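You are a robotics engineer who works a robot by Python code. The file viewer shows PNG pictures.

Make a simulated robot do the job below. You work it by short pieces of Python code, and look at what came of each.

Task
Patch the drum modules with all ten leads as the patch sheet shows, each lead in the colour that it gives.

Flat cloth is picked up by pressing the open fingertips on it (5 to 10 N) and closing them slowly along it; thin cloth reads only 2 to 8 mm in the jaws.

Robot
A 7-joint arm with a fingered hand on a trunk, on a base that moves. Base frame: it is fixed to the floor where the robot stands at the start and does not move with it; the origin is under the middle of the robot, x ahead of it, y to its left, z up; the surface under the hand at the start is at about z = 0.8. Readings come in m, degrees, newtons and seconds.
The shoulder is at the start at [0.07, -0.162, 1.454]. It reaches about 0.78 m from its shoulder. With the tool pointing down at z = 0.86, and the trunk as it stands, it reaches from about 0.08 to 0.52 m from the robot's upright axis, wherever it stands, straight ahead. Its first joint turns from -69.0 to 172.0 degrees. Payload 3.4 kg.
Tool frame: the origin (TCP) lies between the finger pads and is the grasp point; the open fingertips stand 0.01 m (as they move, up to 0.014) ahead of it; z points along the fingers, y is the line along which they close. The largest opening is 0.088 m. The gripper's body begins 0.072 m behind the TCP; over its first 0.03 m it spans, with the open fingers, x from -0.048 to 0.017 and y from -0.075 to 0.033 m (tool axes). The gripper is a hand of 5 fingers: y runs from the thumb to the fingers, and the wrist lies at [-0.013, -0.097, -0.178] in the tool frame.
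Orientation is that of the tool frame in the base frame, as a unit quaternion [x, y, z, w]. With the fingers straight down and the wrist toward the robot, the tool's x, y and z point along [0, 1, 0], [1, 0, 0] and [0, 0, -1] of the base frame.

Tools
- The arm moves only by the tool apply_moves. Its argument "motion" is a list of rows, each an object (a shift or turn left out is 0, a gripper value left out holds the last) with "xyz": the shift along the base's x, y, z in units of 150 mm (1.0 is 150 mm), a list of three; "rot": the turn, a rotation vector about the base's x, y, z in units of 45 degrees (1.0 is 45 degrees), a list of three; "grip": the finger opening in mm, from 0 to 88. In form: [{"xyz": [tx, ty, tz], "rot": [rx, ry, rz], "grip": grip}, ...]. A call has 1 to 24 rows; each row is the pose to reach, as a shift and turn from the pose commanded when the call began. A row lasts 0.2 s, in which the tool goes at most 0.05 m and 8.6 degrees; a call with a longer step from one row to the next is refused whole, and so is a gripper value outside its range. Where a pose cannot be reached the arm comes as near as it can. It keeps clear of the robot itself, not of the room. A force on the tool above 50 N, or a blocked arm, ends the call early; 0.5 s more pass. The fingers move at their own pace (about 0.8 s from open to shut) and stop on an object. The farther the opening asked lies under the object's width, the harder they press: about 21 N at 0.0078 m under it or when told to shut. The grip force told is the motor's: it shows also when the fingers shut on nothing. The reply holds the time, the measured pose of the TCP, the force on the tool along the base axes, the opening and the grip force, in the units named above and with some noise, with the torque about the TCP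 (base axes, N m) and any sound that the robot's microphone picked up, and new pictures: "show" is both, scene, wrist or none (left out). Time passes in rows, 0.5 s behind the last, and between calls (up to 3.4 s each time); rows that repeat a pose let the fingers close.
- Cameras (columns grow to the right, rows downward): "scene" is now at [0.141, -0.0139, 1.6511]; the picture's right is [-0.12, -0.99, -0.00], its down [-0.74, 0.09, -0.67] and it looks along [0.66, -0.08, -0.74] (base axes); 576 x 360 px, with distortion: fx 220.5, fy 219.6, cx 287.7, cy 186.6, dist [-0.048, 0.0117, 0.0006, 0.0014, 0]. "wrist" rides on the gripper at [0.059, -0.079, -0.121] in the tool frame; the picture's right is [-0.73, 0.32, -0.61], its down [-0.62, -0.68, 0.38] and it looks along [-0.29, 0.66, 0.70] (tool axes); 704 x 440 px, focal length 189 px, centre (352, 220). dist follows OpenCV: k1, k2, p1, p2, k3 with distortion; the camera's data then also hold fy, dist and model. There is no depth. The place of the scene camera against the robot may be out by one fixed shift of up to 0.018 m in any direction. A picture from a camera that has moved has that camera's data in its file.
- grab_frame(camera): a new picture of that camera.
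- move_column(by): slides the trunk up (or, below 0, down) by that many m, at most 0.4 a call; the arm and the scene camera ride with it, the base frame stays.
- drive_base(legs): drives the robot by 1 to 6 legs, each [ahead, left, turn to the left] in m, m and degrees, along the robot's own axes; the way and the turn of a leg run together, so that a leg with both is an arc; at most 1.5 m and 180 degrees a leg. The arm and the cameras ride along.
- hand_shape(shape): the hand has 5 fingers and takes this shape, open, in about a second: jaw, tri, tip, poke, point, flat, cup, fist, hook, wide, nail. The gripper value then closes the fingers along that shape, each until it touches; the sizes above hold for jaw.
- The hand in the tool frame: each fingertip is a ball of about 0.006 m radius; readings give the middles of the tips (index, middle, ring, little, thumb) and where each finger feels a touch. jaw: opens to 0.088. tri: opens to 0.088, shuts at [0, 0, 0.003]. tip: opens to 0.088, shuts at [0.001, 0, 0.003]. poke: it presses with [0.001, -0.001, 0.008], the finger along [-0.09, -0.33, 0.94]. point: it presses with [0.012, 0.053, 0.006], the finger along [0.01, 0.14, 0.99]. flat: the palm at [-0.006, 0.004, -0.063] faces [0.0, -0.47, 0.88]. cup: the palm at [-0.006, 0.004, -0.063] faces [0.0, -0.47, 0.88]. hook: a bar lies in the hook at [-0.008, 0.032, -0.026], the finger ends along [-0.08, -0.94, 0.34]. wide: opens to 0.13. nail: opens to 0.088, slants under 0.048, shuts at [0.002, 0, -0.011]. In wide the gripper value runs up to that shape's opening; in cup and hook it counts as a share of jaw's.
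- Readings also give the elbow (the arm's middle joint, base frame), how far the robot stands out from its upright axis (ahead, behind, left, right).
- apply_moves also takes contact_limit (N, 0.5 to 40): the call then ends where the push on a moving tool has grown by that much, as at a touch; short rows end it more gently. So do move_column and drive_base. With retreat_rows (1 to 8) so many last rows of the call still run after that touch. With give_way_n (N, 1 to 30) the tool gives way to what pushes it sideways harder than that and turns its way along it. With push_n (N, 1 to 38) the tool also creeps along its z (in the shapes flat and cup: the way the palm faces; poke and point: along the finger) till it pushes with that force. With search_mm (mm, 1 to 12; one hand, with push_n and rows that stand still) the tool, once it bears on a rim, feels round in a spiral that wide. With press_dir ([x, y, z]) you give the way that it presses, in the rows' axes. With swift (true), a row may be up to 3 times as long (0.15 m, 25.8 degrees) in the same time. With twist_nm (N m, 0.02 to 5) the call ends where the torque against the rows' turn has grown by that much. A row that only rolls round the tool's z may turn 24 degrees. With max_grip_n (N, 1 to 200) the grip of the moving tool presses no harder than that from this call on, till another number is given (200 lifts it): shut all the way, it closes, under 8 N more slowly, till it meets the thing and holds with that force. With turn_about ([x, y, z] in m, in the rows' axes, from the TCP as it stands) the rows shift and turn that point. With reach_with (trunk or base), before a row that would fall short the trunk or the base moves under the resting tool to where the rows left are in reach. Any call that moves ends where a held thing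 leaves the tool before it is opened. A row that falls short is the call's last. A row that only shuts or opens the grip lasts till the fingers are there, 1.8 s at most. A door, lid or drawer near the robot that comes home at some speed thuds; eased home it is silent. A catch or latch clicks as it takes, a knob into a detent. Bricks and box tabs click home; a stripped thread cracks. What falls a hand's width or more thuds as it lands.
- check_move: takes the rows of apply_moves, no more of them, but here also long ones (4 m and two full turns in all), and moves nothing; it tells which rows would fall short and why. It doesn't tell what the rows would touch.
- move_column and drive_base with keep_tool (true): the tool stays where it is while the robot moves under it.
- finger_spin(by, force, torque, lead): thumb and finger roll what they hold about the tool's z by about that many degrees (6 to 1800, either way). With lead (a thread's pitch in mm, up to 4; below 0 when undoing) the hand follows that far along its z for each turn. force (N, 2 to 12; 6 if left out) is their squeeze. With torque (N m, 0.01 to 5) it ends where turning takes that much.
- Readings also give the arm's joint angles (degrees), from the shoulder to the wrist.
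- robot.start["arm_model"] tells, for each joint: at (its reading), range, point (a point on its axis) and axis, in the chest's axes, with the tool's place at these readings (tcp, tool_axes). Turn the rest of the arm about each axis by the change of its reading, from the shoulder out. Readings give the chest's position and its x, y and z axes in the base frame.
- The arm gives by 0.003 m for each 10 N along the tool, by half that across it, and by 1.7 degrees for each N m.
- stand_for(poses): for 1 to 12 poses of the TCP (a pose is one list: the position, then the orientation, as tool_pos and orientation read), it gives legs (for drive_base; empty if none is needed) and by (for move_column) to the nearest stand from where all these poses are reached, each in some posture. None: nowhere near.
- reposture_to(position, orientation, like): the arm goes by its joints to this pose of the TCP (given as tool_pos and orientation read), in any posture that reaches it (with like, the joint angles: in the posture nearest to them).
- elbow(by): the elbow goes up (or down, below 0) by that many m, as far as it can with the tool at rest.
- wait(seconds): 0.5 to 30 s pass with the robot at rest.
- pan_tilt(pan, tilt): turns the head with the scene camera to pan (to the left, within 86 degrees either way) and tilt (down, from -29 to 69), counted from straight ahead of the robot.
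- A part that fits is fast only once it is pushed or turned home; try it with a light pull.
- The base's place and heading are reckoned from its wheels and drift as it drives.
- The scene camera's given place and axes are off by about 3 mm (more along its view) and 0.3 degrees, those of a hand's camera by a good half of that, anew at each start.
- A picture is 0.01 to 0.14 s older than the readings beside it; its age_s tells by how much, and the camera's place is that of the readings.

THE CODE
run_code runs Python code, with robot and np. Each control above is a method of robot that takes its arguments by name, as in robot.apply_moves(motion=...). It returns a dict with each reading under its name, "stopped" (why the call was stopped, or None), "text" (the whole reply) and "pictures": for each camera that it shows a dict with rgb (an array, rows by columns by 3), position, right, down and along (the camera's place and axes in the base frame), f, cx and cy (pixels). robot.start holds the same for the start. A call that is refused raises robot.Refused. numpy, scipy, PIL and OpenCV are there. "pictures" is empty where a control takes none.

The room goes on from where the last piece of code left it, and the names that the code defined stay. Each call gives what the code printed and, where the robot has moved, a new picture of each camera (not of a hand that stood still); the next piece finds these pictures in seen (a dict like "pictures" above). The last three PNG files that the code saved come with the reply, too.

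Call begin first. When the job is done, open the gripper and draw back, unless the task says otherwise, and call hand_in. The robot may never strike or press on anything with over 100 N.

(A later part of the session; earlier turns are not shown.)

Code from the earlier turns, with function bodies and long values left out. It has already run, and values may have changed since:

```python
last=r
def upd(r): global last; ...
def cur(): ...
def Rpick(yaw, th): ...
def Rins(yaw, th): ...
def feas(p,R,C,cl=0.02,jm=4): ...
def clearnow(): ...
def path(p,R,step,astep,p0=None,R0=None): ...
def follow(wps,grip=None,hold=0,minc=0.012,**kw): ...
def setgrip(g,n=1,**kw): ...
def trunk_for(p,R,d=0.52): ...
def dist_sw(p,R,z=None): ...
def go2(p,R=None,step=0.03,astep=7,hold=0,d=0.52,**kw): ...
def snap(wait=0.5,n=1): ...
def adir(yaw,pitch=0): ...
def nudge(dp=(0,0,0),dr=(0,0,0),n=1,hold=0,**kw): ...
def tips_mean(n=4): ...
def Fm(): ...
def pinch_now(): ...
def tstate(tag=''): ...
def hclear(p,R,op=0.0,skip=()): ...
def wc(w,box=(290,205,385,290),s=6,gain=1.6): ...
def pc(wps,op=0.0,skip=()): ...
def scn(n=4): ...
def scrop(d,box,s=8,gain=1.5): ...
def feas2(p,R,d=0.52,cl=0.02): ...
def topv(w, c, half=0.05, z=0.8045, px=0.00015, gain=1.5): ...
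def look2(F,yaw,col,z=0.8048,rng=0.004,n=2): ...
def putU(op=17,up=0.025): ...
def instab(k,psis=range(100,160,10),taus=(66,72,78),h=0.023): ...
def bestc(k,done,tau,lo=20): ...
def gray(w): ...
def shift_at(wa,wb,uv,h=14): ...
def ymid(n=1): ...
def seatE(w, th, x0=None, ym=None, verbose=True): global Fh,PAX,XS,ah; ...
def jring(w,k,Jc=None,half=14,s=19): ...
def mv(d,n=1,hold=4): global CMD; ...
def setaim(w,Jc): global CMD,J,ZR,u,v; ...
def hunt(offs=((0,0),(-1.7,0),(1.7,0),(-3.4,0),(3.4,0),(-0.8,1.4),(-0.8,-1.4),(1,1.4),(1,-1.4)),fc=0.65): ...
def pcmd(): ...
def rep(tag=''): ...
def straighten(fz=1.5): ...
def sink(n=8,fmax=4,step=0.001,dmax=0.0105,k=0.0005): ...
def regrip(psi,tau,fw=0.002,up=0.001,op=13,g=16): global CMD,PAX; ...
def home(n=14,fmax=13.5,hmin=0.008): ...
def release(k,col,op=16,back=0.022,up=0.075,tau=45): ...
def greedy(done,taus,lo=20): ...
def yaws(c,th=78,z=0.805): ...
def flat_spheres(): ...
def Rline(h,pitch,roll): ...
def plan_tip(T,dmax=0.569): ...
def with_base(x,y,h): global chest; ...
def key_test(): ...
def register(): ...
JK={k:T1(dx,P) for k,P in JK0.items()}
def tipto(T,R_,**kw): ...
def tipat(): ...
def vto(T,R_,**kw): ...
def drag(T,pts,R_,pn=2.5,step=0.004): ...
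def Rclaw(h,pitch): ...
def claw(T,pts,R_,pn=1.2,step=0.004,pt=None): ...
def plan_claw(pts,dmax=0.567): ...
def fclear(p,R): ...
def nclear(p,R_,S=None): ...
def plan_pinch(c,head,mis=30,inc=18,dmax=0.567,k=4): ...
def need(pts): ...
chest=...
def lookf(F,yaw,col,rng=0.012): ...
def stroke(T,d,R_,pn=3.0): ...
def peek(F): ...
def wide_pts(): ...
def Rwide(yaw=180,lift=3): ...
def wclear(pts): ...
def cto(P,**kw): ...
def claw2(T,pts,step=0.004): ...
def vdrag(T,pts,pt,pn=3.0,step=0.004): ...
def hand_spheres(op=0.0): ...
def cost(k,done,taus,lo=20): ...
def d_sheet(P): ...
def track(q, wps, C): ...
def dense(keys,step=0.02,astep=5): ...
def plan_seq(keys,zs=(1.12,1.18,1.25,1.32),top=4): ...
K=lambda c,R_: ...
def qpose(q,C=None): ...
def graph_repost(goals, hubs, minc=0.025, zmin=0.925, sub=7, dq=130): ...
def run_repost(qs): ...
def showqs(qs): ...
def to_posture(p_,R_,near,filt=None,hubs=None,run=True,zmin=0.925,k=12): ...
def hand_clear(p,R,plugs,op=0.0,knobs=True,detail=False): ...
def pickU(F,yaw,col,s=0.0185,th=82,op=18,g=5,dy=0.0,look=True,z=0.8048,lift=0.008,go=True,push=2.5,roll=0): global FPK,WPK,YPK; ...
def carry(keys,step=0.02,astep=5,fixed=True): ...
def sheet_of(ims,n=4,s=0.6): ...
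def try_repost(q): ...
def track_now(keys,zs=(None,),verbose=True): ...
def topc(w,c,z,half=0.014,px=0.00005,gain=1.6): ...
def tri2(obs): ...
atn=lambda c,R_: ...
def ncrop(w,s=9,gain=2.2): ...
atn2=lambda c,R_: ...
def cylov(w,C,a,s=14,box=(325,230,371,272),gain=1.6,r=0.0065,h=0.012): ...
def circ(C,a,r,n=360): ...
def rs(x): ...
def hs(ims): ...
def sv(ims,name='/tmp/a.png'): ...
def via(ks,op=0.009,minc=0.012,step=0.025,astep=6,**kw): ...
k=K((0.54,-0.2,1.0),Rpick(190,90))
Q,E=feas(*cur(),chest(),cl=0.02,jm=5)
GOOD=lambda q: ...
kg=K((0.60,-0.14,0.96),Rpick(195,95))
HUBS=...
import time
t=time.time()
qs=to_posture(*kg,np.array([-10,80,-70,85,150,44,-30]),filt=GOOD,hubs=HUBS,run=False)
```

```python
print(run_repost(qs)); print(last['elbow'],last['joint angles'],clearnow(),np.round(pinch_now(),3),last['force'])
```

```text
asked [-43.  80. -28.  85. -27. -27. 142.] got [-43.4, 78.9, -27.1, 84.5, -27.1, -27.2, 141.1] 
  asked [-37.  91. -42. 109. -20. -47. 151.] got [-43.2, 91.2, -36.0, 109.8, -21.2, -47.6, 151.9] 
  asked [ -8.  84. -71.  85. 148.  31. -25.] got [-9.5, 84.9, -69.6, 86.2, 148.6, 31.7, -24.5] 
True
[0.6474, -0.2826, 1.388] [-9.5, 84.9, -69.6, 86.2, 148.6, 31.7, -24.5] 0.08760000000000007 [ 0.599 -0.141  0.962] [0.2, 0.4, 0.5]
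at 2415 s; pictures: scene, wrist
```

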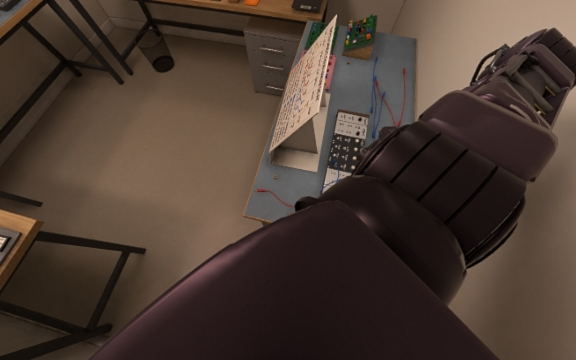

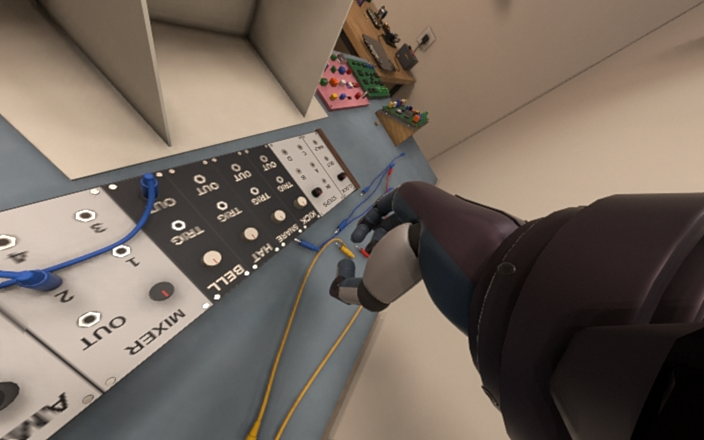

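```python
instab('CLK',psis=range(30,160,15),taus=(58,66,72,78))
for x in (0.66,0.65,0.64):
    for yaw in (198,185,175):
        print(x,yaw,[(th,feas2(*K((x,-0.007,0.805),Rpick(yaw,th)),cl=0.015),round(hclear(*K((x,-0.007,0.805),Rpick(yaw,th)),0.009)[0]*1000)) for th in (68,74,80,86)])
```

```text
30 58:  -8 sheet r0 | 66: -19 sheet r0 | 72: -26 sheet r0 | 78: -31 sheet r0
45 58:  14 case  r47 | 66:  -3 case  r57 | 72: -17 case  r0 | 78: -19 case  r0
60 58:  14 case  r85 | 66:  -3 case  r88 | 72: -17 case  r92 | 78: -19 case  r95
75 58:   1 knob  r90 | 66: -16 knob  r91 | 72: -19 knob  r94 | 78: -19 case  r91
90 58:   8 knob  r74 | 66:  -2 case  r78 | 72: -13 case  r78 | 78: -13 case  r70
105 58:   8 knob  r69 | 66:   7 knob  r61 | 72:   7 knob  r55 | 78:   6 knob  r57
120 58:  10 knob  r40 | 66:   8 knob  r60 | 72:   7 knob  r73 | 78:   6 knob  r64
135 58:  13 knob  r0 | 66:  11 knob  r0 | 72:   9 knob  r0 | 78:   7 knob  r0
150 58:  16 case  r0 | 66:  15 knob  r0 | 72:  11 knob  r0 | 78:   7 knob  r0
0.66 198 [(68, 0, -17), (74, 0, -2), (80, 117, 14), (86, 136, 18)]
0.66 185 [(68, 0, 0), (74, 106, 13), (80, 119, 16), (86, 123, 18)]
0.66 175 [(68, 107, 10), (74, 123, 13), (80, 114, 16), (86, 103, 18)]
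0.65 198 [(68, 0, -7), (74, 0, 8), (80, 124, 16), (86, 140, 18)]
0.65 185 [(68, 0, 10), (74, 107, 13), (80, 124, 16), (86, 107, 18)]
0.65 175 [(68, 113, 10), (74, 108, 13), (80, 104, 16), (86, 98, 18)]
0.64 198 [(68, 0, 3), (74, 116, 13), (80, 124, 16), (86, 146, 18)]
0.64 185 [(68, 99, 10), (74, 112, 13), (80, 109, 16), (86, 92, 18)]
0.64 175 [(68, 103, 10), (74, 102, 13), (80, 97, 16), (86, 99, 18)]
at 2415 s; pictures: none, as the robot has not moved
```

```python
F=np.array([0.6415,-0.012,0.8048]); yaw=198; R=Rpick(yaw,82)
ok=via([((0.63,-0.06,0.90),Rpick(198,88)),((0.668,-0.012,0.83),R)])
if ok:
    F,yaw,rms,w=look2(F,yaw,'yellow'); sv([topv(w,(0.65,0.0),half=0.05,px=0.00016),IML])
```

```text
NOT MOVED [(0.0647, 'case'), (0.0112, 'wall')] [112, 0]
at 2415 s; pictures: none, as the robot has not moved
```

```python
R=Rpick(yaw,84)
ok=via([((0.63,-0.06,0.90),Rpick(198,88)),((0.655,-0.016,0.84),R)])
if ok:
    F,yaw,rms,w=look2(F,yaw,'yellow'); sv([topv(w,(0.65,0.0),half=0.05,px=0.00016),IML])
```

```text
at [ 0.6537 -0.0167  0.8361] [-25.3, 103.0, -62.9, 62.5, 63.1, 32.5, 81.2] z 1.15 clear 0.033
  plug [ 0.6405 -0.0129  0.8048] yaw 198.5 rms 0.33 | edge [0.1 0. ] 2.5
at 2426 s; pictures: scene, wrist, a.png
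```

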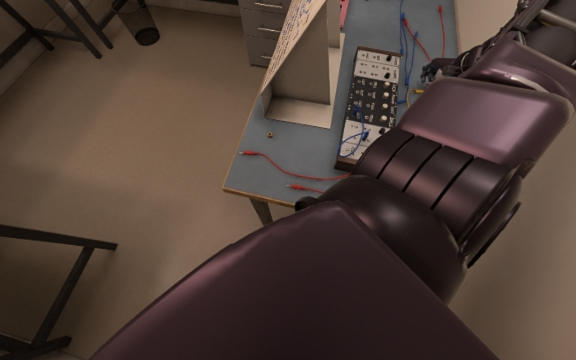

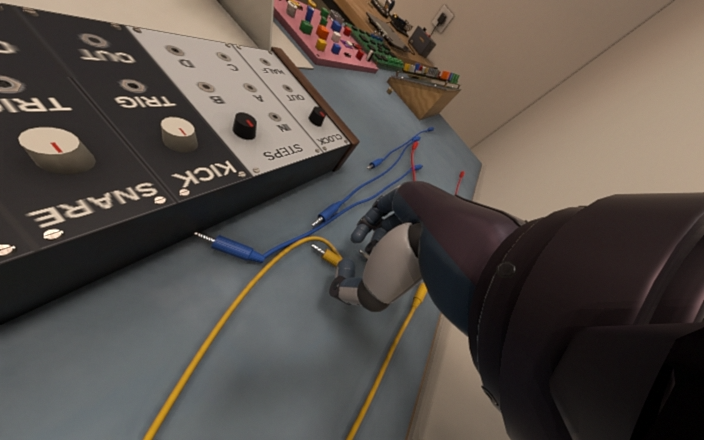

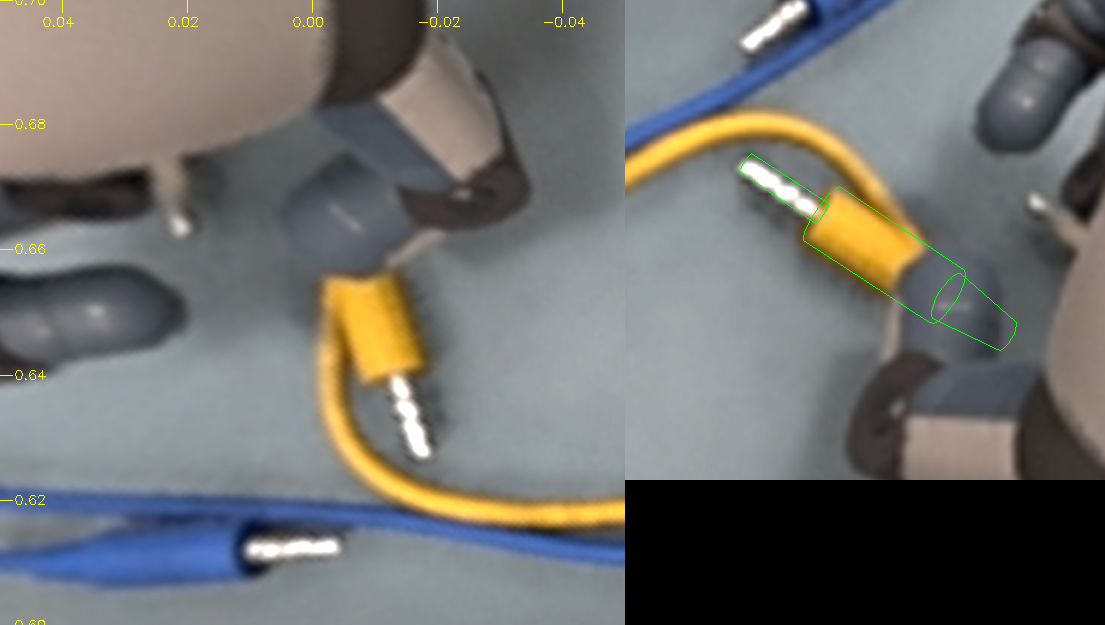

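```python
setgrip(30,n=3); IT=np.array(tips_mean(2))[0]; print(IT)
R=Rpick(198.5,82); a=adir(198.5); nrm=R.apply([0,1,0]); print(nrm)
ito=lambda P:(np.array(P,float)-R.apply(IT),R)
P0=np.array([0.634,-0.0092,0.82]); print(pc([ito(P0),ito(P0-[0,0,0.013])],0.015))
follow(path(*ito(P0),0.01,5),hold=2); r=nudge([0,0,-0.017],n=10,contact_limit=2.0); print(r['stopped'] is not None,cur()[0]+cur()[1].apply(IT),Fm())
nudge([0,0,0.0005],hold=2); w=snap(n=2); sv([topv(w,(0.65,0.0),half=0.05,px=0.00016)])
```

```text
[ 0.0018  0.0215 -0.0098]
[-0.3173  0.9483  0.    ]
[(0.0326, 'table'), (0.0196, 'table')]
True [ 0.6359 -0.0088  0.8059] [-1.1 -0.3  0.7]
at 2434 s; pictures: scene, wrist, a.png
```

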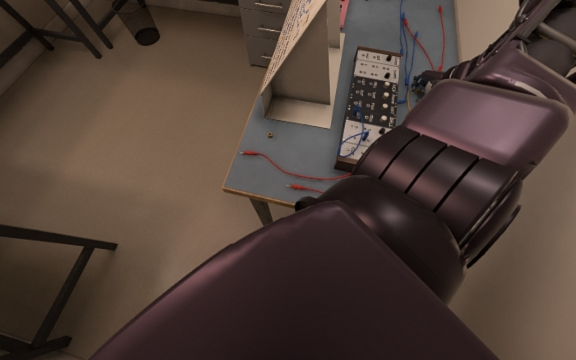

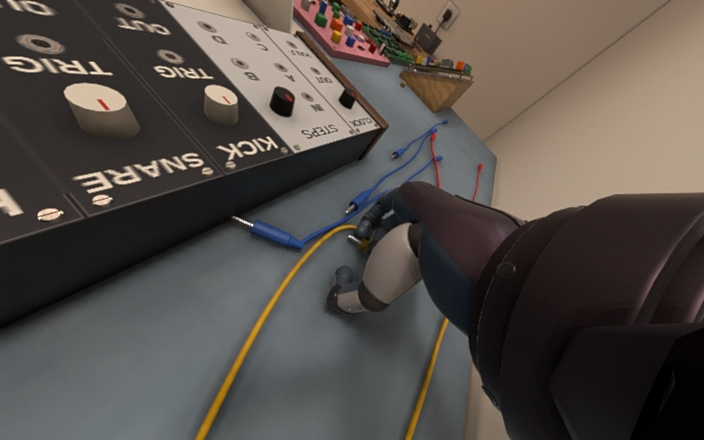

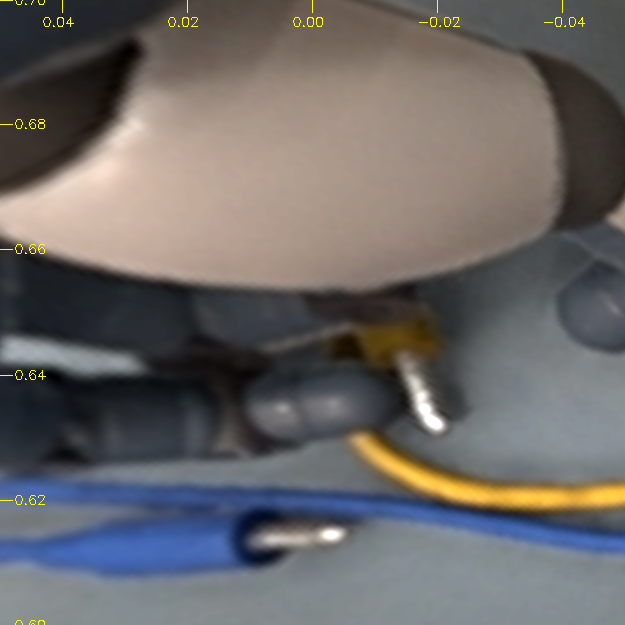

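```python
r=nudge(nrm*0.019-a*0.004,n=8,contact_limit=3.0); print(r['stopped'],Fm(),cur()[0]+cur()[1].apply(IT))
nudge([0,0,0.02],n=3); follow(path(*K((0.672,-0.02,0.845),Rpick(198,90)),0.012,5),hold=1); w=snap(n=2); sv([topv(w,(0.65,0.0),half=0.05,px=0.00016)])
```

```text
None [ 0.  -0.5  0.7] [0.6334 0.0107 0.8063]
at 2439 s; pictures: scene, wrist, a.png
```

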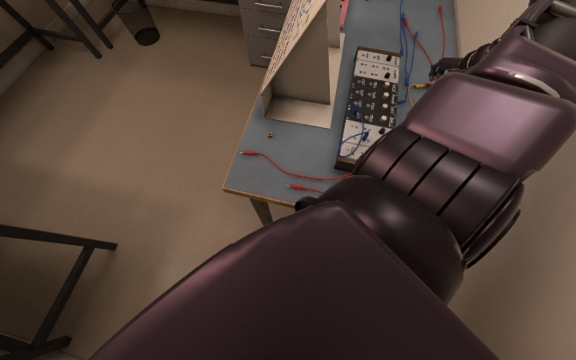

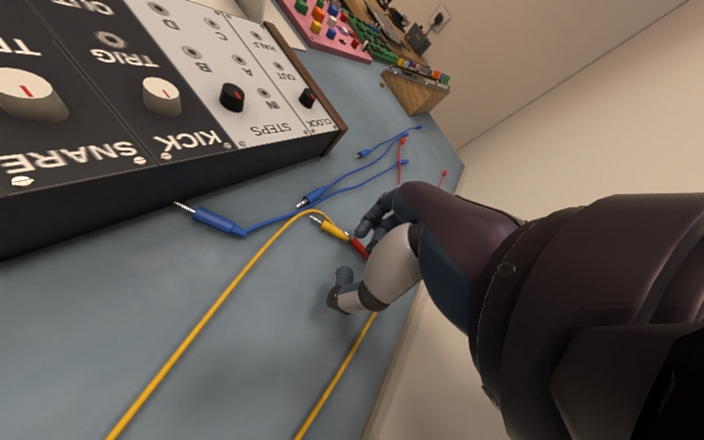

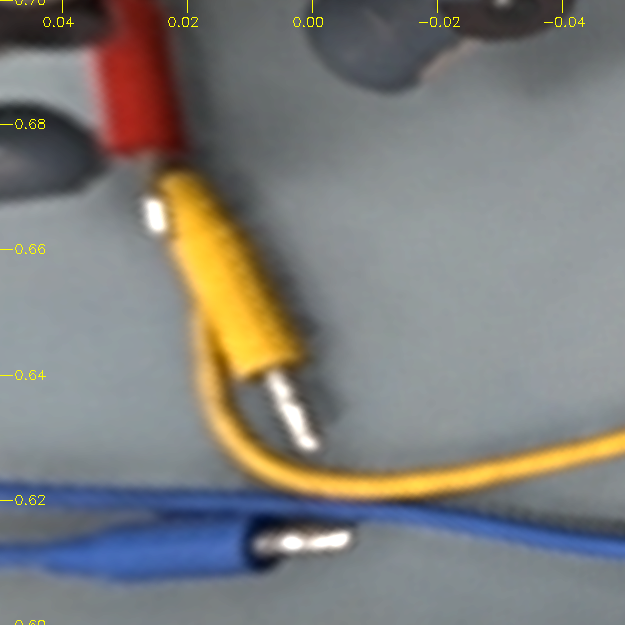

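```python
setgrip(16,n=2)
F,yaw,rms,w=look2(np.array([0.642,0.007,0.8048]),205,'yellow'); c=F-adir(yaw)*0.0185
print([(th,feas2(*K(c,Rpick(yaw,th)),cl=0.015),round(hclear(*K(c,Rpick(yaw,th)),0.009)[0]*1000)) for th in (78,80,82,84,86,88)]); sv([IML])
```

```text
plug [0.6411 0.0073 0.8048] yaw 203.5 rms 0.20 | edge [0.3 0. ] 4.4
[(78, 0, 4), (80, 0, 9), (82, 124, 14), (84, 127, 17), (86, 129, 18), (88, 129, 18)]
at 2441 s; pictures: scene, wrist, a.png
```

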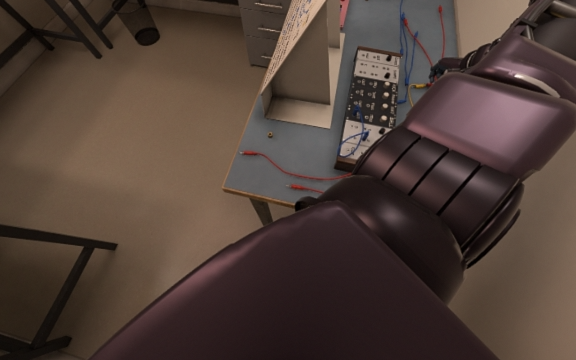

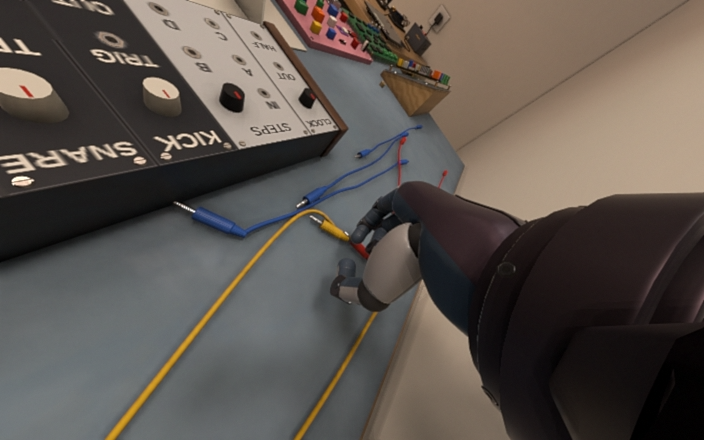

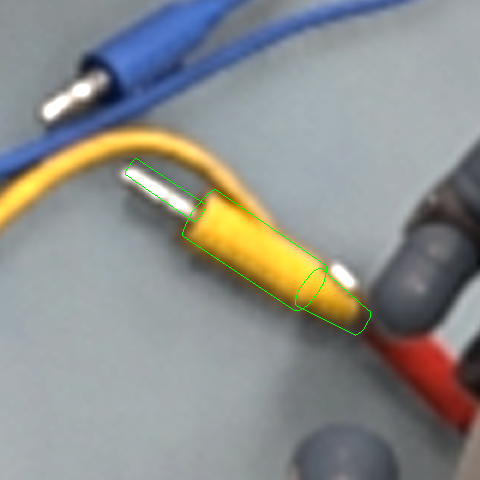

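```python
ok=pickU(F,205,'yellow',s=0.017,th=84,op=16,look=False,push=1.2); print(ok); w1=snap(n=2)
if ok:
    r=nudge([-0.004,0,0.05],n=6,hold=2); tstate('up'); w=snap(n=2); sv([wc(w1),wc(w)])
else: sv([wc(w1)])
```

```text
down -1.0  shut -0.6 w 3.5 f 5.1 Fz 2.2 sep 17.4 I[ 2.5  4.7 -9.8] T[  1.7 -12.4 -12.7] t0[ 0.5 -3.4  1.7] t4[0.9 3.  1.9]
  lift w 2.3 f 5.0 Fz 0.1 sep 18.3 I[ 2.5  4.7 -9.8] T[  0.8 -13.4 -11.5] t0[ 0.7 -3.5  0.3] t4[1.7 4.7 0.3]
True
up w 2.3 f 4.8 Fz 0.1 sep 18.3 I[ 2.5  4.7 -9.8] T[  0.8 -13.4 -11.5] t0[ 0.7 -4.2 -0.6] t4[1. 5. 0.]
at 2455 s; pictures: scene, wrist, a.png
```

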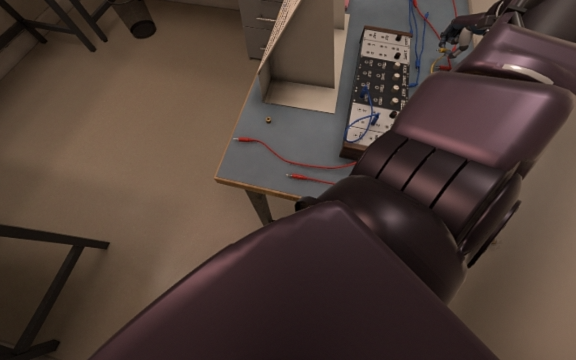

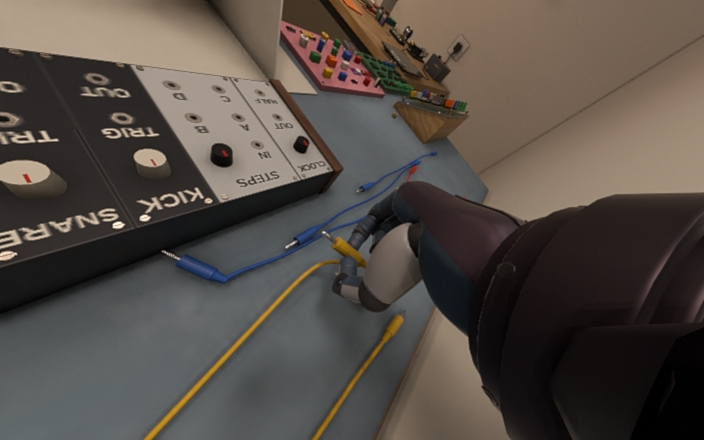

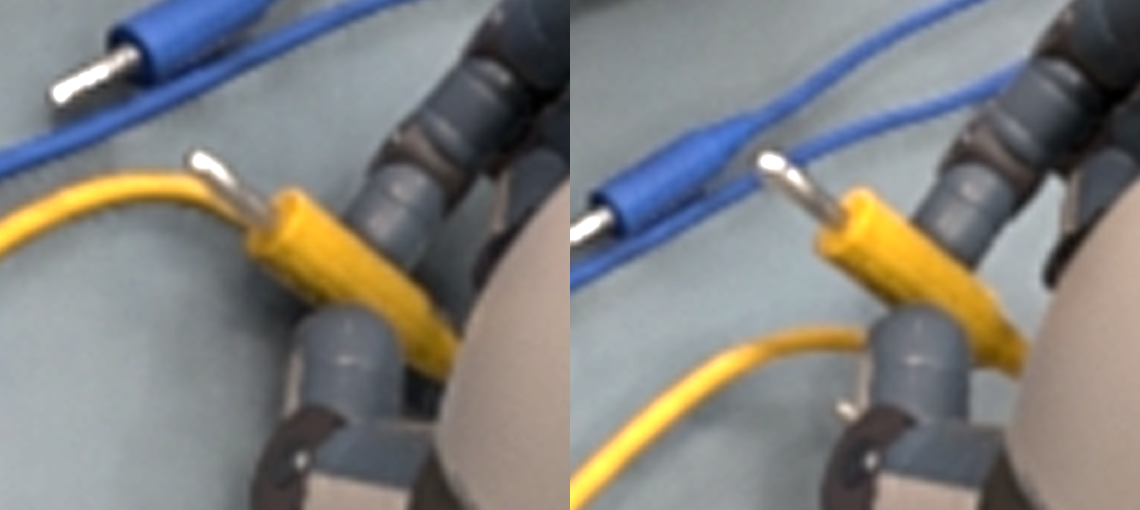

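```python
ks=[((0.66,0.01,0.90),Rpick(190,84)),((0.675,0.0,0.95),Rpick(175,84))]; keys=[K(*k) for k in ks]; print(pc(keys,0.003)); track_now(keys)
for k in keys: follow(path(*k,0.012,4))
tstate(); w=snap(n=2); d=scn(); print(last['joint angles']); sv([wc(w),scrop(d,(380,0,500,110),6)])
```

```text
[(0.0249, 'wall'), (0.0374, 'wall')]
  z None n 9/9 margin 16@8 clear 0.025@0 [-39. 131. -83.  74.  84.  45. 108.]
 w 2.3 f 4.9 Fz 0.3 sep 17.8 I[  2.7   4.2 -10.1] T[  0.8 -13.4 -11.5] t0[ 0.1 -3.6  0.6] t4[1.8 4.7 0.7]
[-24.6, 129.5, -79.5, 74.7, 68.0, 34.3, 111.4]
at 2463 s; pictures: scene, wrist, a.png
```

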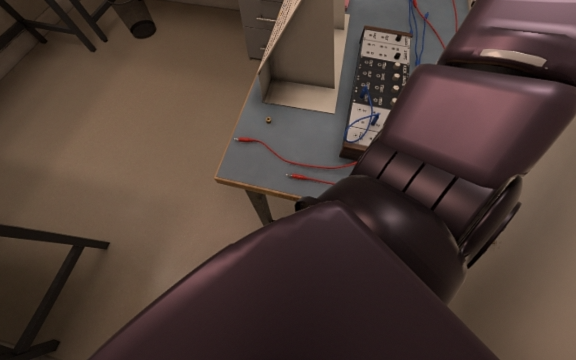

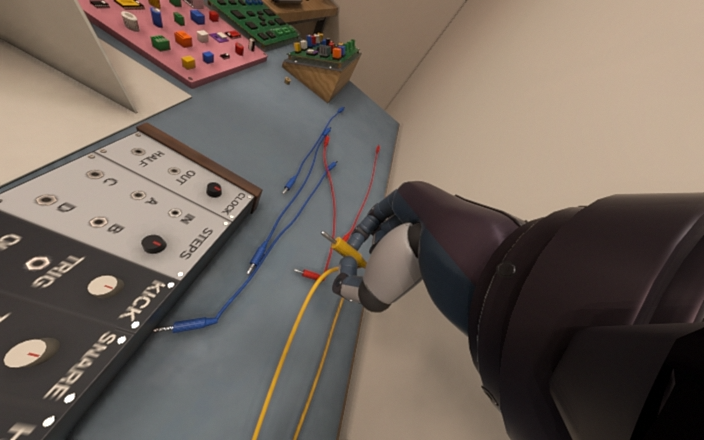

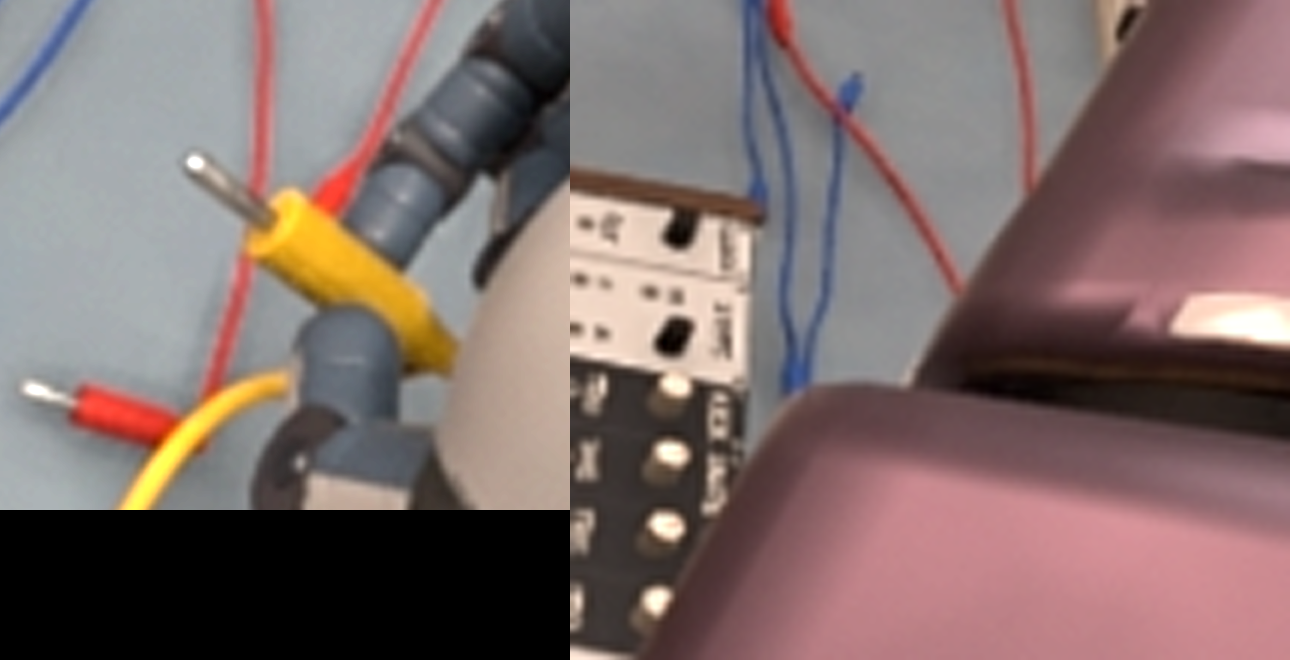

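```python
ks=[((0.67,0.01,0.93),Rpick(150,84)),((0.665,0.03,0.90),Rpick(125,84)),((0.655,0.08,0.87),Rpick(125,84))]; keys=[K(*k) for k in ks]; print(pc(keys,0.003),[round(dist_sw(*k),3) for k in keys]); o=track_now(keys)
if o[0][0]>3 and o[0][1]>0.012:
    ims=[]
    for k in keys: follow(path(*k,0.012,4)); w=snap(n=1); ims.append(wc(w,box=(270,190,400,340),s=4)); tstate()
    print(last['joint angles']); sv(ims)
```

```text
[(0.0524, 'wall'), (0.0697, 'wall'), (0.0562, 'case')] [np.float64(0.478), np.float64(0.5), np.float64(0.549)]
  z None n 11/15 margin -50@10 clear -1.000@10 [-62. 137. -72.  74.  73.  27. 167.]
at 2463 s; pictures: none, as the robot has not moved
```

```python
print(chest()[0][2])
ks=[((0.66,0.0,0.93),Rpick(150,90)),((0.655,0.02,0.91),Rpick(130,92)),((0.65,0.07,0.89),Rpick(130,92))]; keys=[K(*k) for k in ks]; print(pc(keys,0.003))
for z in (1.15,1.2,1.25,1.3): print([round(dist_sw(*k,z),3) for k in keys]); track_now(keys,(z,))
```

```text
1.0911
[(0.0561, 'wall'), (0.0817, 'case'), (0.064, 'case')]
[np.float64(0.472), np.float64(0.503), np.float64(0.554)]
  z 1.15 n 11/15 margin -50@10 clear -1.000@10 [-63. 135. -61.  75.  58.  16. 170.]
[np.float64(0.48), np.float64(0.513), np.float64(0.564)]
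  z 1.2 n 14/15 margin -50@13 clear -1.000@13 [-49. 103. -11.  56.  90. -42.  93.]
[np.float64(0.493), np.float64(0.527), np.float64(0.579)]
  z 1.25 n 15/15 margin -99@14 clear -1.000@14 [ 27.  74. -50.  34.  59. -53.  78.]
[np.float64(0.511), np.float64(0.546), np.float64(0.597)]
  z 1.3 n 14/15 margin -99@13 clear -1.000@13 [ 13.  66. -20.  33.  41. -54.  76.]
at 2463 s; pictures: none, as the robot has not moved
```

```python
ks=[((0.665,0.02,0.94),Rpick(158,84)),((0.655,0.085,0.92),Rpick(155,84))]; keys=[K(*k) for k in ks]; print(pc(keys,0.003),[round(dist_sw(*k),3) for k in keys]); o=track_now(keys)
if o[0][0]>3 and o[0][1]>0.012:
    ims=[]
    for k in keys: follow(path(*k,0.012,4)); w=snap(n=1); ims.append(wc(w,box=(270,190,400,340),s=4)); tstate()
    print(last['joint angles']); sv(ims)
```

```text
[(0.0533, 'wall'), (0.0734, 'wall')] [np.float64(0.49), np.float64(0.546)]
  z None n 9/9 margin 5@8 clear 0.048@0 [-61. 124. -66.  47.  61.  35. 160.]
 w 2.3 f 5.2 Fz -0.1 sep 17.8 I[  2.7   4.2 -10.1] T[  0.8 -13.4 -11.5] t0[ 0.2 -3.1  0. ] t4[1.  4.5 0.2]
 w 2.3 f 4.6 Fz -0.0 sep 17.8 I[  2.7   4.2 -10.1] T[  0.8 -13.4 -11.5] t0[ 0.2 -3.4  0.2] t4[0.7 4.1 0.6]
[-60.8, 125.0, -66.9, 48.8, 63.5, 35.0, 158.2]
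at 2470 s; pictures: scene, wrist, a.png
```

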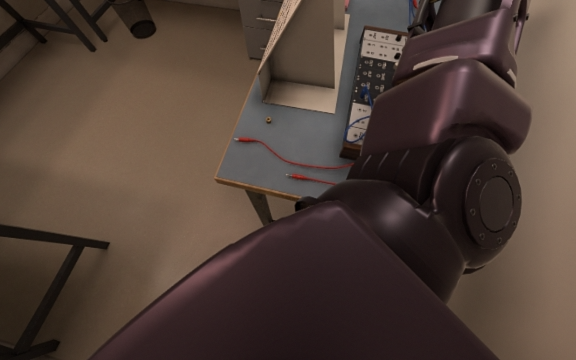

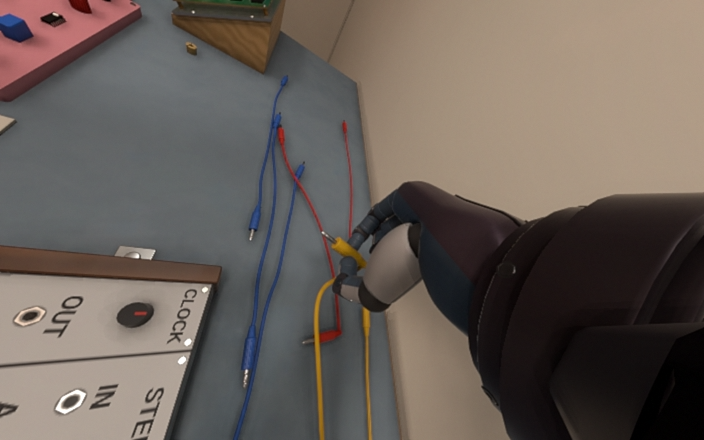

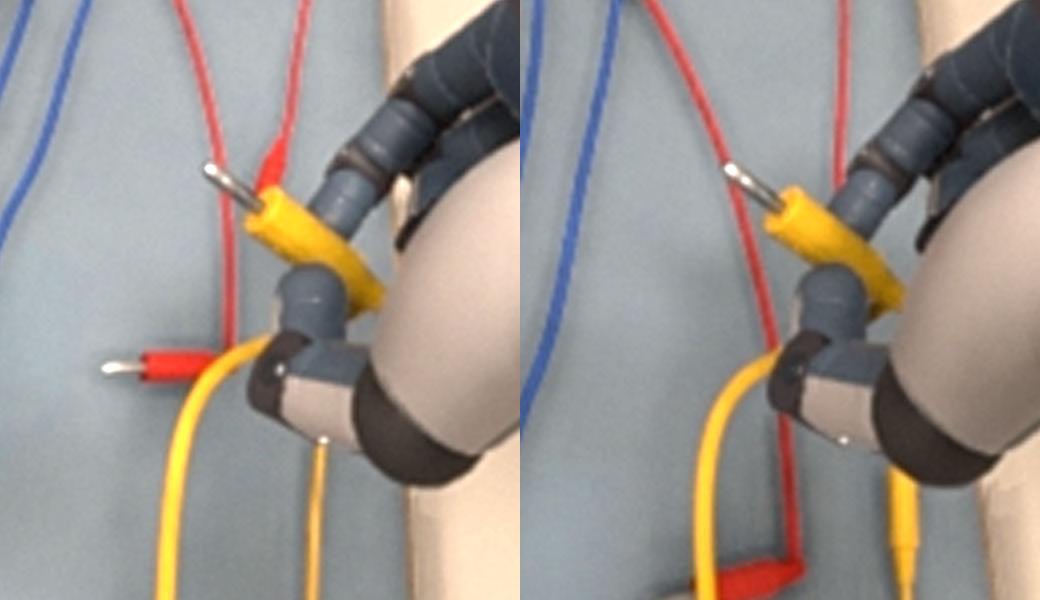

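```python
for yw in (150,160,170):
  for th in (68,76,84):
    ks=[((0.652,0.09,0.86),Rpick(yw,th)),((0.648,0.098,0.806),Rpick(yw,th))]; keys=[K(*k) for k in ks]; print(yw,th,pc(keys,0.009)[-1],[round(dist_sw(*k),3) for k in keys],end=''); o=track_now(keys)
```

```text
150 68 (0.0108, 'table') [np.float64(0.546), np.float64(0.562)]  z None n 8/8 margin -50@7 clear -1.000@7 [-66. 104. -21.  39.  32.  19. 168.]
150 76 (0.0149, 'table') [np.float64(0.548), np.float64(0.564)]  z None n 6/7 margin -50@5 clear -1.000@5 [-65. 113. -37.  42.  38.  22. 171.]
150 84 (0.0183, 'table') [np.float64(0.552), np.float64(0.567)]  z None n 4/7 margin -50@3 clear -1.000@3 [-64. 121. -53.  44.  47.  28. 171.]
160 68 (0.0108, 'table') [np.float64(0.558), np.float64(0.574)]  z None n 7/8 margin -50@6 clear -1.000@6 [-66. 102. -20.  33.  35.  29. 156.]
160 76 (0.0149, 'table') [np.float64(0.556), np.float64(0.572)]  z None n 6/7 margin -50@5 clear -1.000@5 [-65. 107. -27.  35.  31.  27. 162.]
160 84 (0.0183, 'table') [np.float64(0.556), np.float64(0.571)]  z None n 5/7 margin -50@4 clear -1.000@4 [-64. 114. -43.  40.  39.  27. 162.]
170 68 (0.0108, 'table') [np.float64(0.574), np.float64(0.589)]  z None n 6/9 margin -99@5 clear -1.000@5 [-61. 105. -35.  30.  45.  39. 150.]
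170 76 (0.0149, 'table') [np.float64(0.568), np.float64(0.583)]  z None n 6/8 margin -50@5 clear -1.000@5 [-64. 102. -17.  27.  22.  36. 155.]
170 84 (0.0183, 'table') [np.float64(0.562), np.float64(0.577)]  z None n 6/8 margin -50@5 clear -1.000@5 [-62. 109. -34.  34.  32.  32. 153.]
at 2470 s; pictures: none, as the robot has not moved
```

```python
for yw in (160,170):
  for th in (70,78,88):
    ks=[((0.69,-0.07,0.92),Rpick(160,88)),((0.69,-0.065,0.85),Rpick(160,88)),((0.648,-0.012,0.815),Rpick(yw,th)),((0.645,-0.01,0.806),Rpick(yw,th))]; keys=[K(*k) for k in ks]; print(yw,th,min(pc(keys,0.009)),[round(dist_sw(*k),3) for k in keys]); o=track_now(keys,(None,1.15))
```

```text
160 70 (0.0118, 'table') [np.float64(0.419), np.float64(0.43), np.float64(0.474), np.float64(0.477)]
  z None n 18/18 margin 5@0 clear 0.038@13 [  49.  108. -101.   79.   67.   -6.   90.]
  z 1.15 n 6/18 margin -50@5 clear -1.000@5 [-22. 119. -65.  76.  39.   5. 143.]
160 78 (0.0159, 'table') [np.float64(0.419), np.float64(0.43), np.float64(0.47), np.float64(0.473)]
  z None n 18/18 margin 5@0 clear 0.044@12 [ 18. 108. -81.  81.  47.  -8. 115.]
  z 1.15 n 6/18 margin -50@5 clear -1.000@5 [-22. 119. -65.  76.  39.   5. 143.]
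160 88 (0.0191, 'table') [np.float64(0.419), np.float64(0.43), np.float64(0.467), np.float64(0.47)]
  z None n 18/18 margin 5@0 clear 0.044@12 [ 13. 108. -73.  81.  62. -20.  96.]
  z 1.15 n 6/18 margin -50@5 clear -1.000@5 [-22. 119. -65.  76.  39.   5. 143.]
170 70 (0.0118, 'table') [np.float64(0.419), np.float64(0.43), np.float64(0.489), np.float64(0.492)]
  z None n 19/19 margin 5@0 clear 0.044@12 [ 38. 107. -98.  73.  28.   9. 125.]
  z 1.15 n 6/19 margin -50@5 clear -1.000@5 [-22. 119. -65.  76.  39.   5. 143.]
170 78 (0.0159, 'table') [np.float64(0.419), np.float64(0.43), np.float64(0.481), np.float64(0.484)]
  z None n 18/18 margin 5@0 clear 0.044@12 [ -1. 109. -74.  77.  79.   9.  83.]
  z 1.15 n 6/18 margin -50@5 clear -1.000@5 [-22. 119. -65.  76.  39.   5. 143.]
170 88 (0.0191, 'table') [np.float64(0.419), np.float64(0.43), np.float64(0.473), np.float64(0.475)]
  z None n 18/18 margin 5@0 clear 0.044@12 [ 15. 108. -76.  80.  67. -11.  82.]
  z 1.15 n 6/18 margin -50@5 clear -1.000@5 [-22. 119. -65.  76.  39.   5. 143.]
at 2470 s; pictures: none, as the robot has not moved
```

```python
ks=[((0.69,-0.07,0.92),Rpick(162,88)),((0.69,-0.065,0.85),Rpick(162,88)),((0.648,-0.012,0.817),Rpick(168,88))]; ims=[]
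for k in ks: follow(path(*K(*k),0.012,4)); w=snap(n=1); ims.append(wc(w,box=(270,190,400,340),s=4)); tstate(); print(last['joint angles'])
sv(ims)
```

```text
w 2.3 f 4.3 Fz -0.2 sep 17.8 I[  2.7   4.2 -10.1] T[  0.8 -13.4 -11.5] t0[ 0.2 -3.7 -0.2] t4[1.5 4.  1.2]
[3.1, 133.7, -82.0, 98.3, 72.7, 0.9, 94.2]
 w 2.3 f 4.9 Fz -0.5 sep 17.8 I[  2.7   4.2 -10.1] T[  0.8 -13.4 -11.5] t0[ 0.  -3.4  0.5] t4[ 0.8  3.4 -0.2]
[30.2, 121.5, -89.8, 95.4, 54.1, -16.1, 96.9]
 w 2.6 f 4.7 Fz 0.1 sep 16.9 I[  2.7   4.2 -10.1] T[  3.1 -12.6 -11.8] t0[ 0.8 -2.7 -0.2] t4[-0.9  3.7  0.6]
[16.3, 109.8, -76.6, 81.4, 67.9, -12.8, 82.8]
at 2483 s; pictures: scene, wrist, a.png
```

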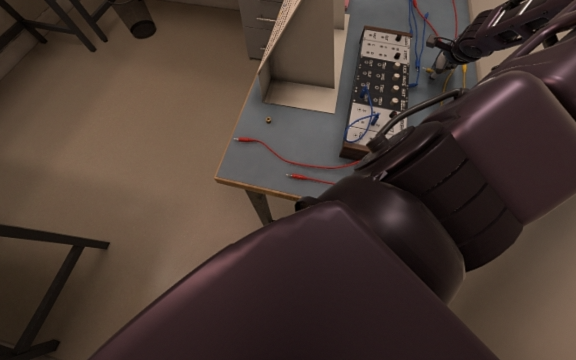

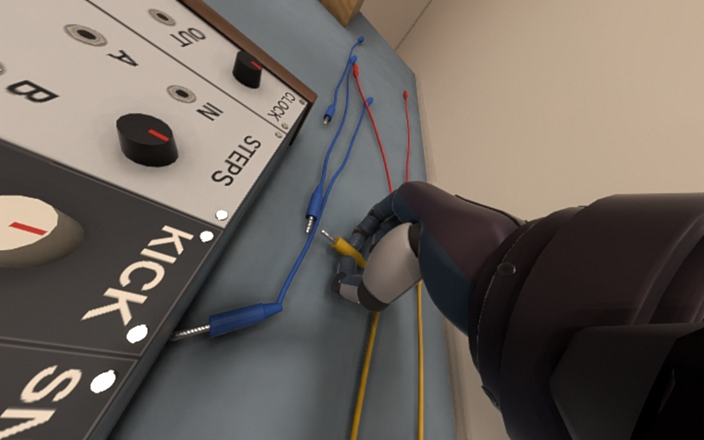

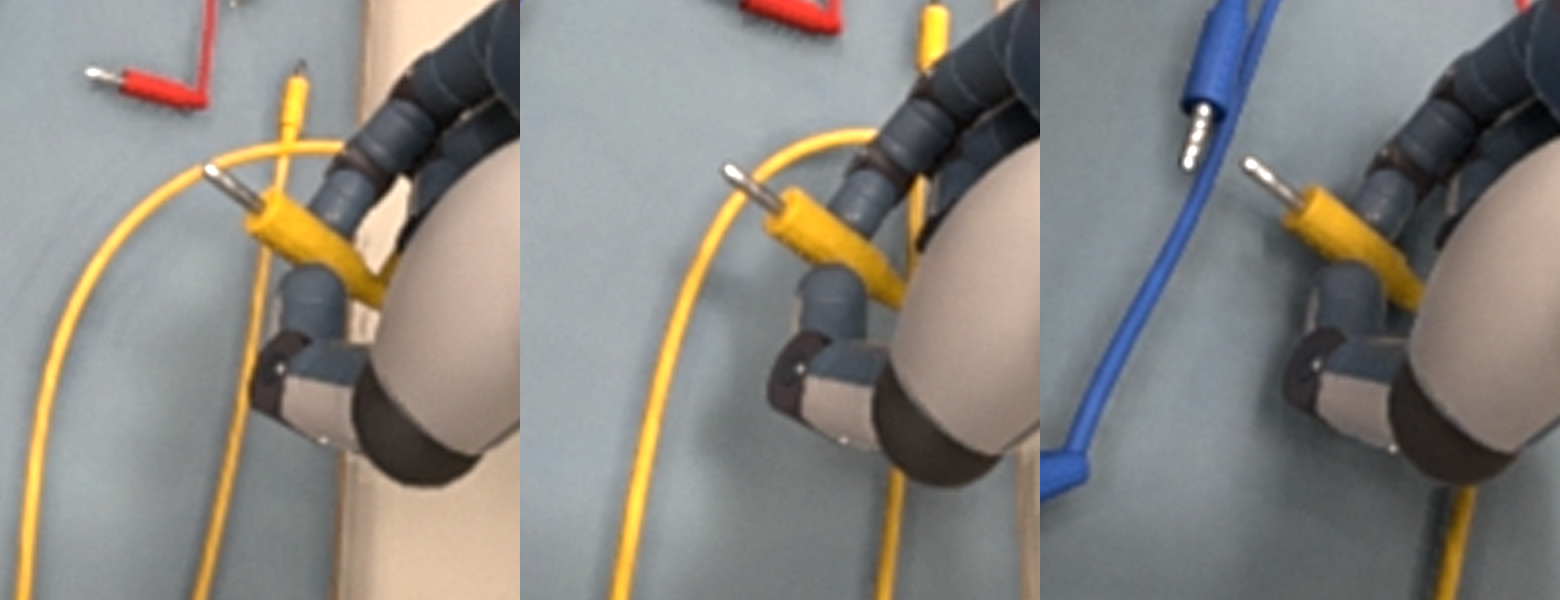

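```python
putU(op=18,up=0.03); follow(path(*K((0.68,-0.035,0.86),Rpick(168,90)),0.012,4),hold=1); w=snap(n=2); sv([topv(w,(0.66,0.0),half=0.07,px=0.0002)]); print(last['joint angles'])
```

```text
[15.3, 119.6, -80.7, 88.2, 73.2, -8.7, 79.1]
at 2491 s; pictures: scene, wrist, a.png
```

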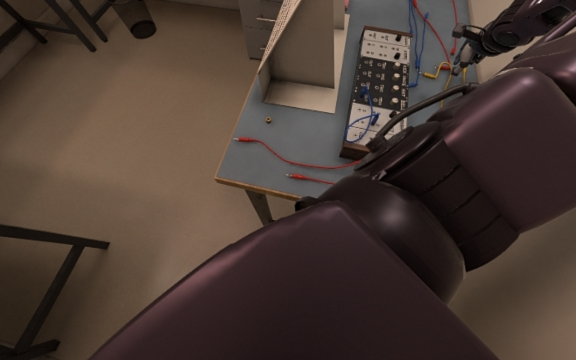

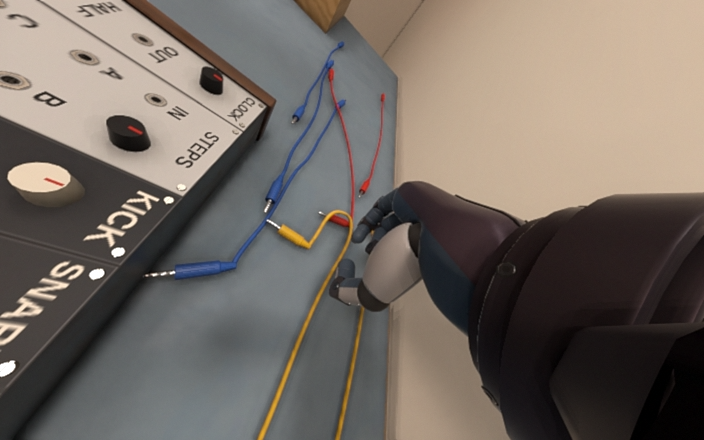

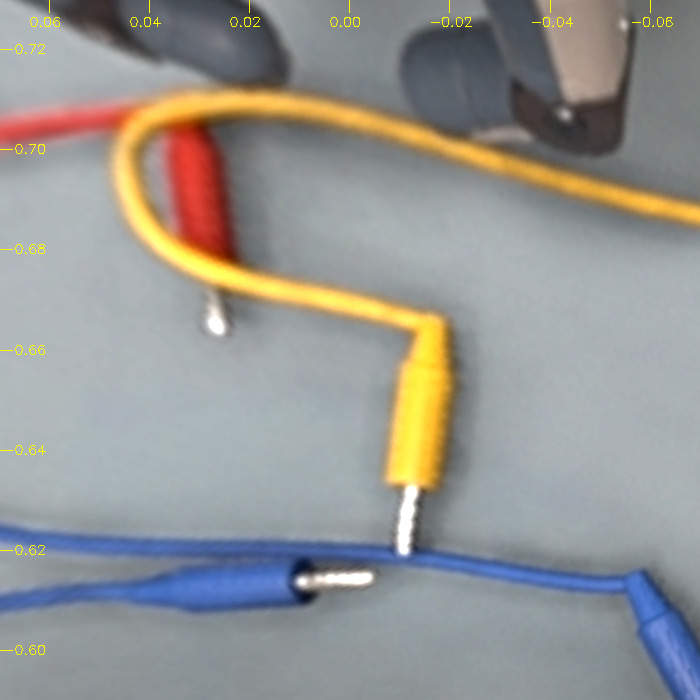

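```python
F,yaw,rms,w=look2(np.array([0.633,-0.0125,0.8048]),174,'yellow'); c=F-adir(yaw)*0.0185; TH=68
def seq(c,yaw,th,k,psi,tau,hub=None):
    Jk=JK[k]; hub=[((0.55,Jk[1]-0.02,0.96),Rins(psi-3,25))] if hub is None else hub
    return [(c+[0,0,0.03],Rpick(yaw,th)),(c,Rpick(yaw,th)),(c+[-0.01,0,0.1],Rpick(yaw,th+10))]+hub+[(Jk+[0,0,0.075],Rins(psi,tau-10)),(Jk+[0,0,0.05],Rins(psi,tau)),(Jk+[0,0,0.02],Rins(psi,tau))]
for psi in (45,55,110):
    keys=[K(*k) for k in seq(c,yaw,TH,'CLK',psi,58)]; print(psi,[(round(a*1000),b) for a,b in pc(keys,0.003)]); track_now(keys,(None,1.15)); plan_seq(keys,zs=(1.09,1.15,1.2,1.25,1.28),top=3)
```

```text
plug [ 0.6333 -0.0131  0.8048] yaw 173.4 rms 0.15 | edge [-0.2  0.5] -0.9
45 [(28, 'wall'), (10, 'table'), (18, 'table'), (72, 'wall'), (46, 'sheet'), (32, 'sheet'), (9, 'case')]
  z None n 37/37 margin 9@26 clear 0.030@6 [-11.  97. -24.  92.  12. -50.  46.]
  z 1.15 n 37/37 margin 0@26 clear 0.007@33 [-65. 129. -20.  86.   6. -46. 109.]
  z 1.09 margin 16 clear 0.030 [ 13. 110. -87.  74.  58.  22. 105.] -> [-42. 122. -24.  92.  10. -44.  87.]
  z 1.20 margin 16 clear 0.030 [-12.  42.  69.  58.  52. -61.  -8.] -> [ -8.  63.  -4.  78.  -6. -46.  20.]
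  z 1.25 margin 19 clear 0.030 [-13.  44.  60.  45.  64. -49. -15.] -> [ -3.  52.  -1.  68. -16. -39.  17.]
55 [(28, 'wall'), (10, 'table'), (18, 'table'), (70, 'wall'), (56, 'sheet'), (38, 'knob'), (9, 'case')]
  z None n 38/38 margin -50@37 clear -1.000@37 [-59. 143. -44.  94. 163.  47. -39.]
  z 1.15 n 29/38 margin -50@28 clear -1.000@28 [ -7. 119. -53.  81.  28.  10.  70.]
  z 1.25 margin 24 clear 0.030 [-23.  50.  44.  45.  84. -39. -11.] -> [ -3.  38.  25.  68.  -0. -25. -29.]
  z 1.20 margin 18 clear 0.028 [-26.  47.  57.  58.  69. -49.  -0.] -> [ -8.  44.  25.  79.   4. -34. -26.]
  z 1.25 margin 14 clear 0.030 [-13.  44.  60.  45.  64. -49. -15.] -> [  2.  31.  35.  68.   7. -26. -51.]
110 [(28, 'wall'), (10, 'table'), (18, 'table'), (58, 'wall'), (59, 'knob'), (34, 'knob'), (5, 'knob')]
  z None n 47/47 margin 0@37 clear 0.030@6 [  2.  97. -51.  59.  35.  47.  -6.]
  z 1.15 n 47/47 margin 3@37 clear 0.030@6 [-19.  81. -14.  49.   9.  46.   2.]
  z 1.15 margin 5 clear 0.030 [-12.  43.  74.  67.  48. -70.  -3.] -> [ -16.   66.   20.   49.  138.  -51. -155.]
  z 1.15 margin 4 clear 0.030 [  55.  103. -116.   67.   35.   15.  115.] -> [-19.  81. -14.  49.   9.  46.   2.]
  z 1.15 margin 5 clear 0.029 [-29.  47.  64.  67.  64. -58.   6.] -> [ -16.   66.   20.   49.  138.  -51. -155.]
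at 2491 s; pictures: scene, wrist
```

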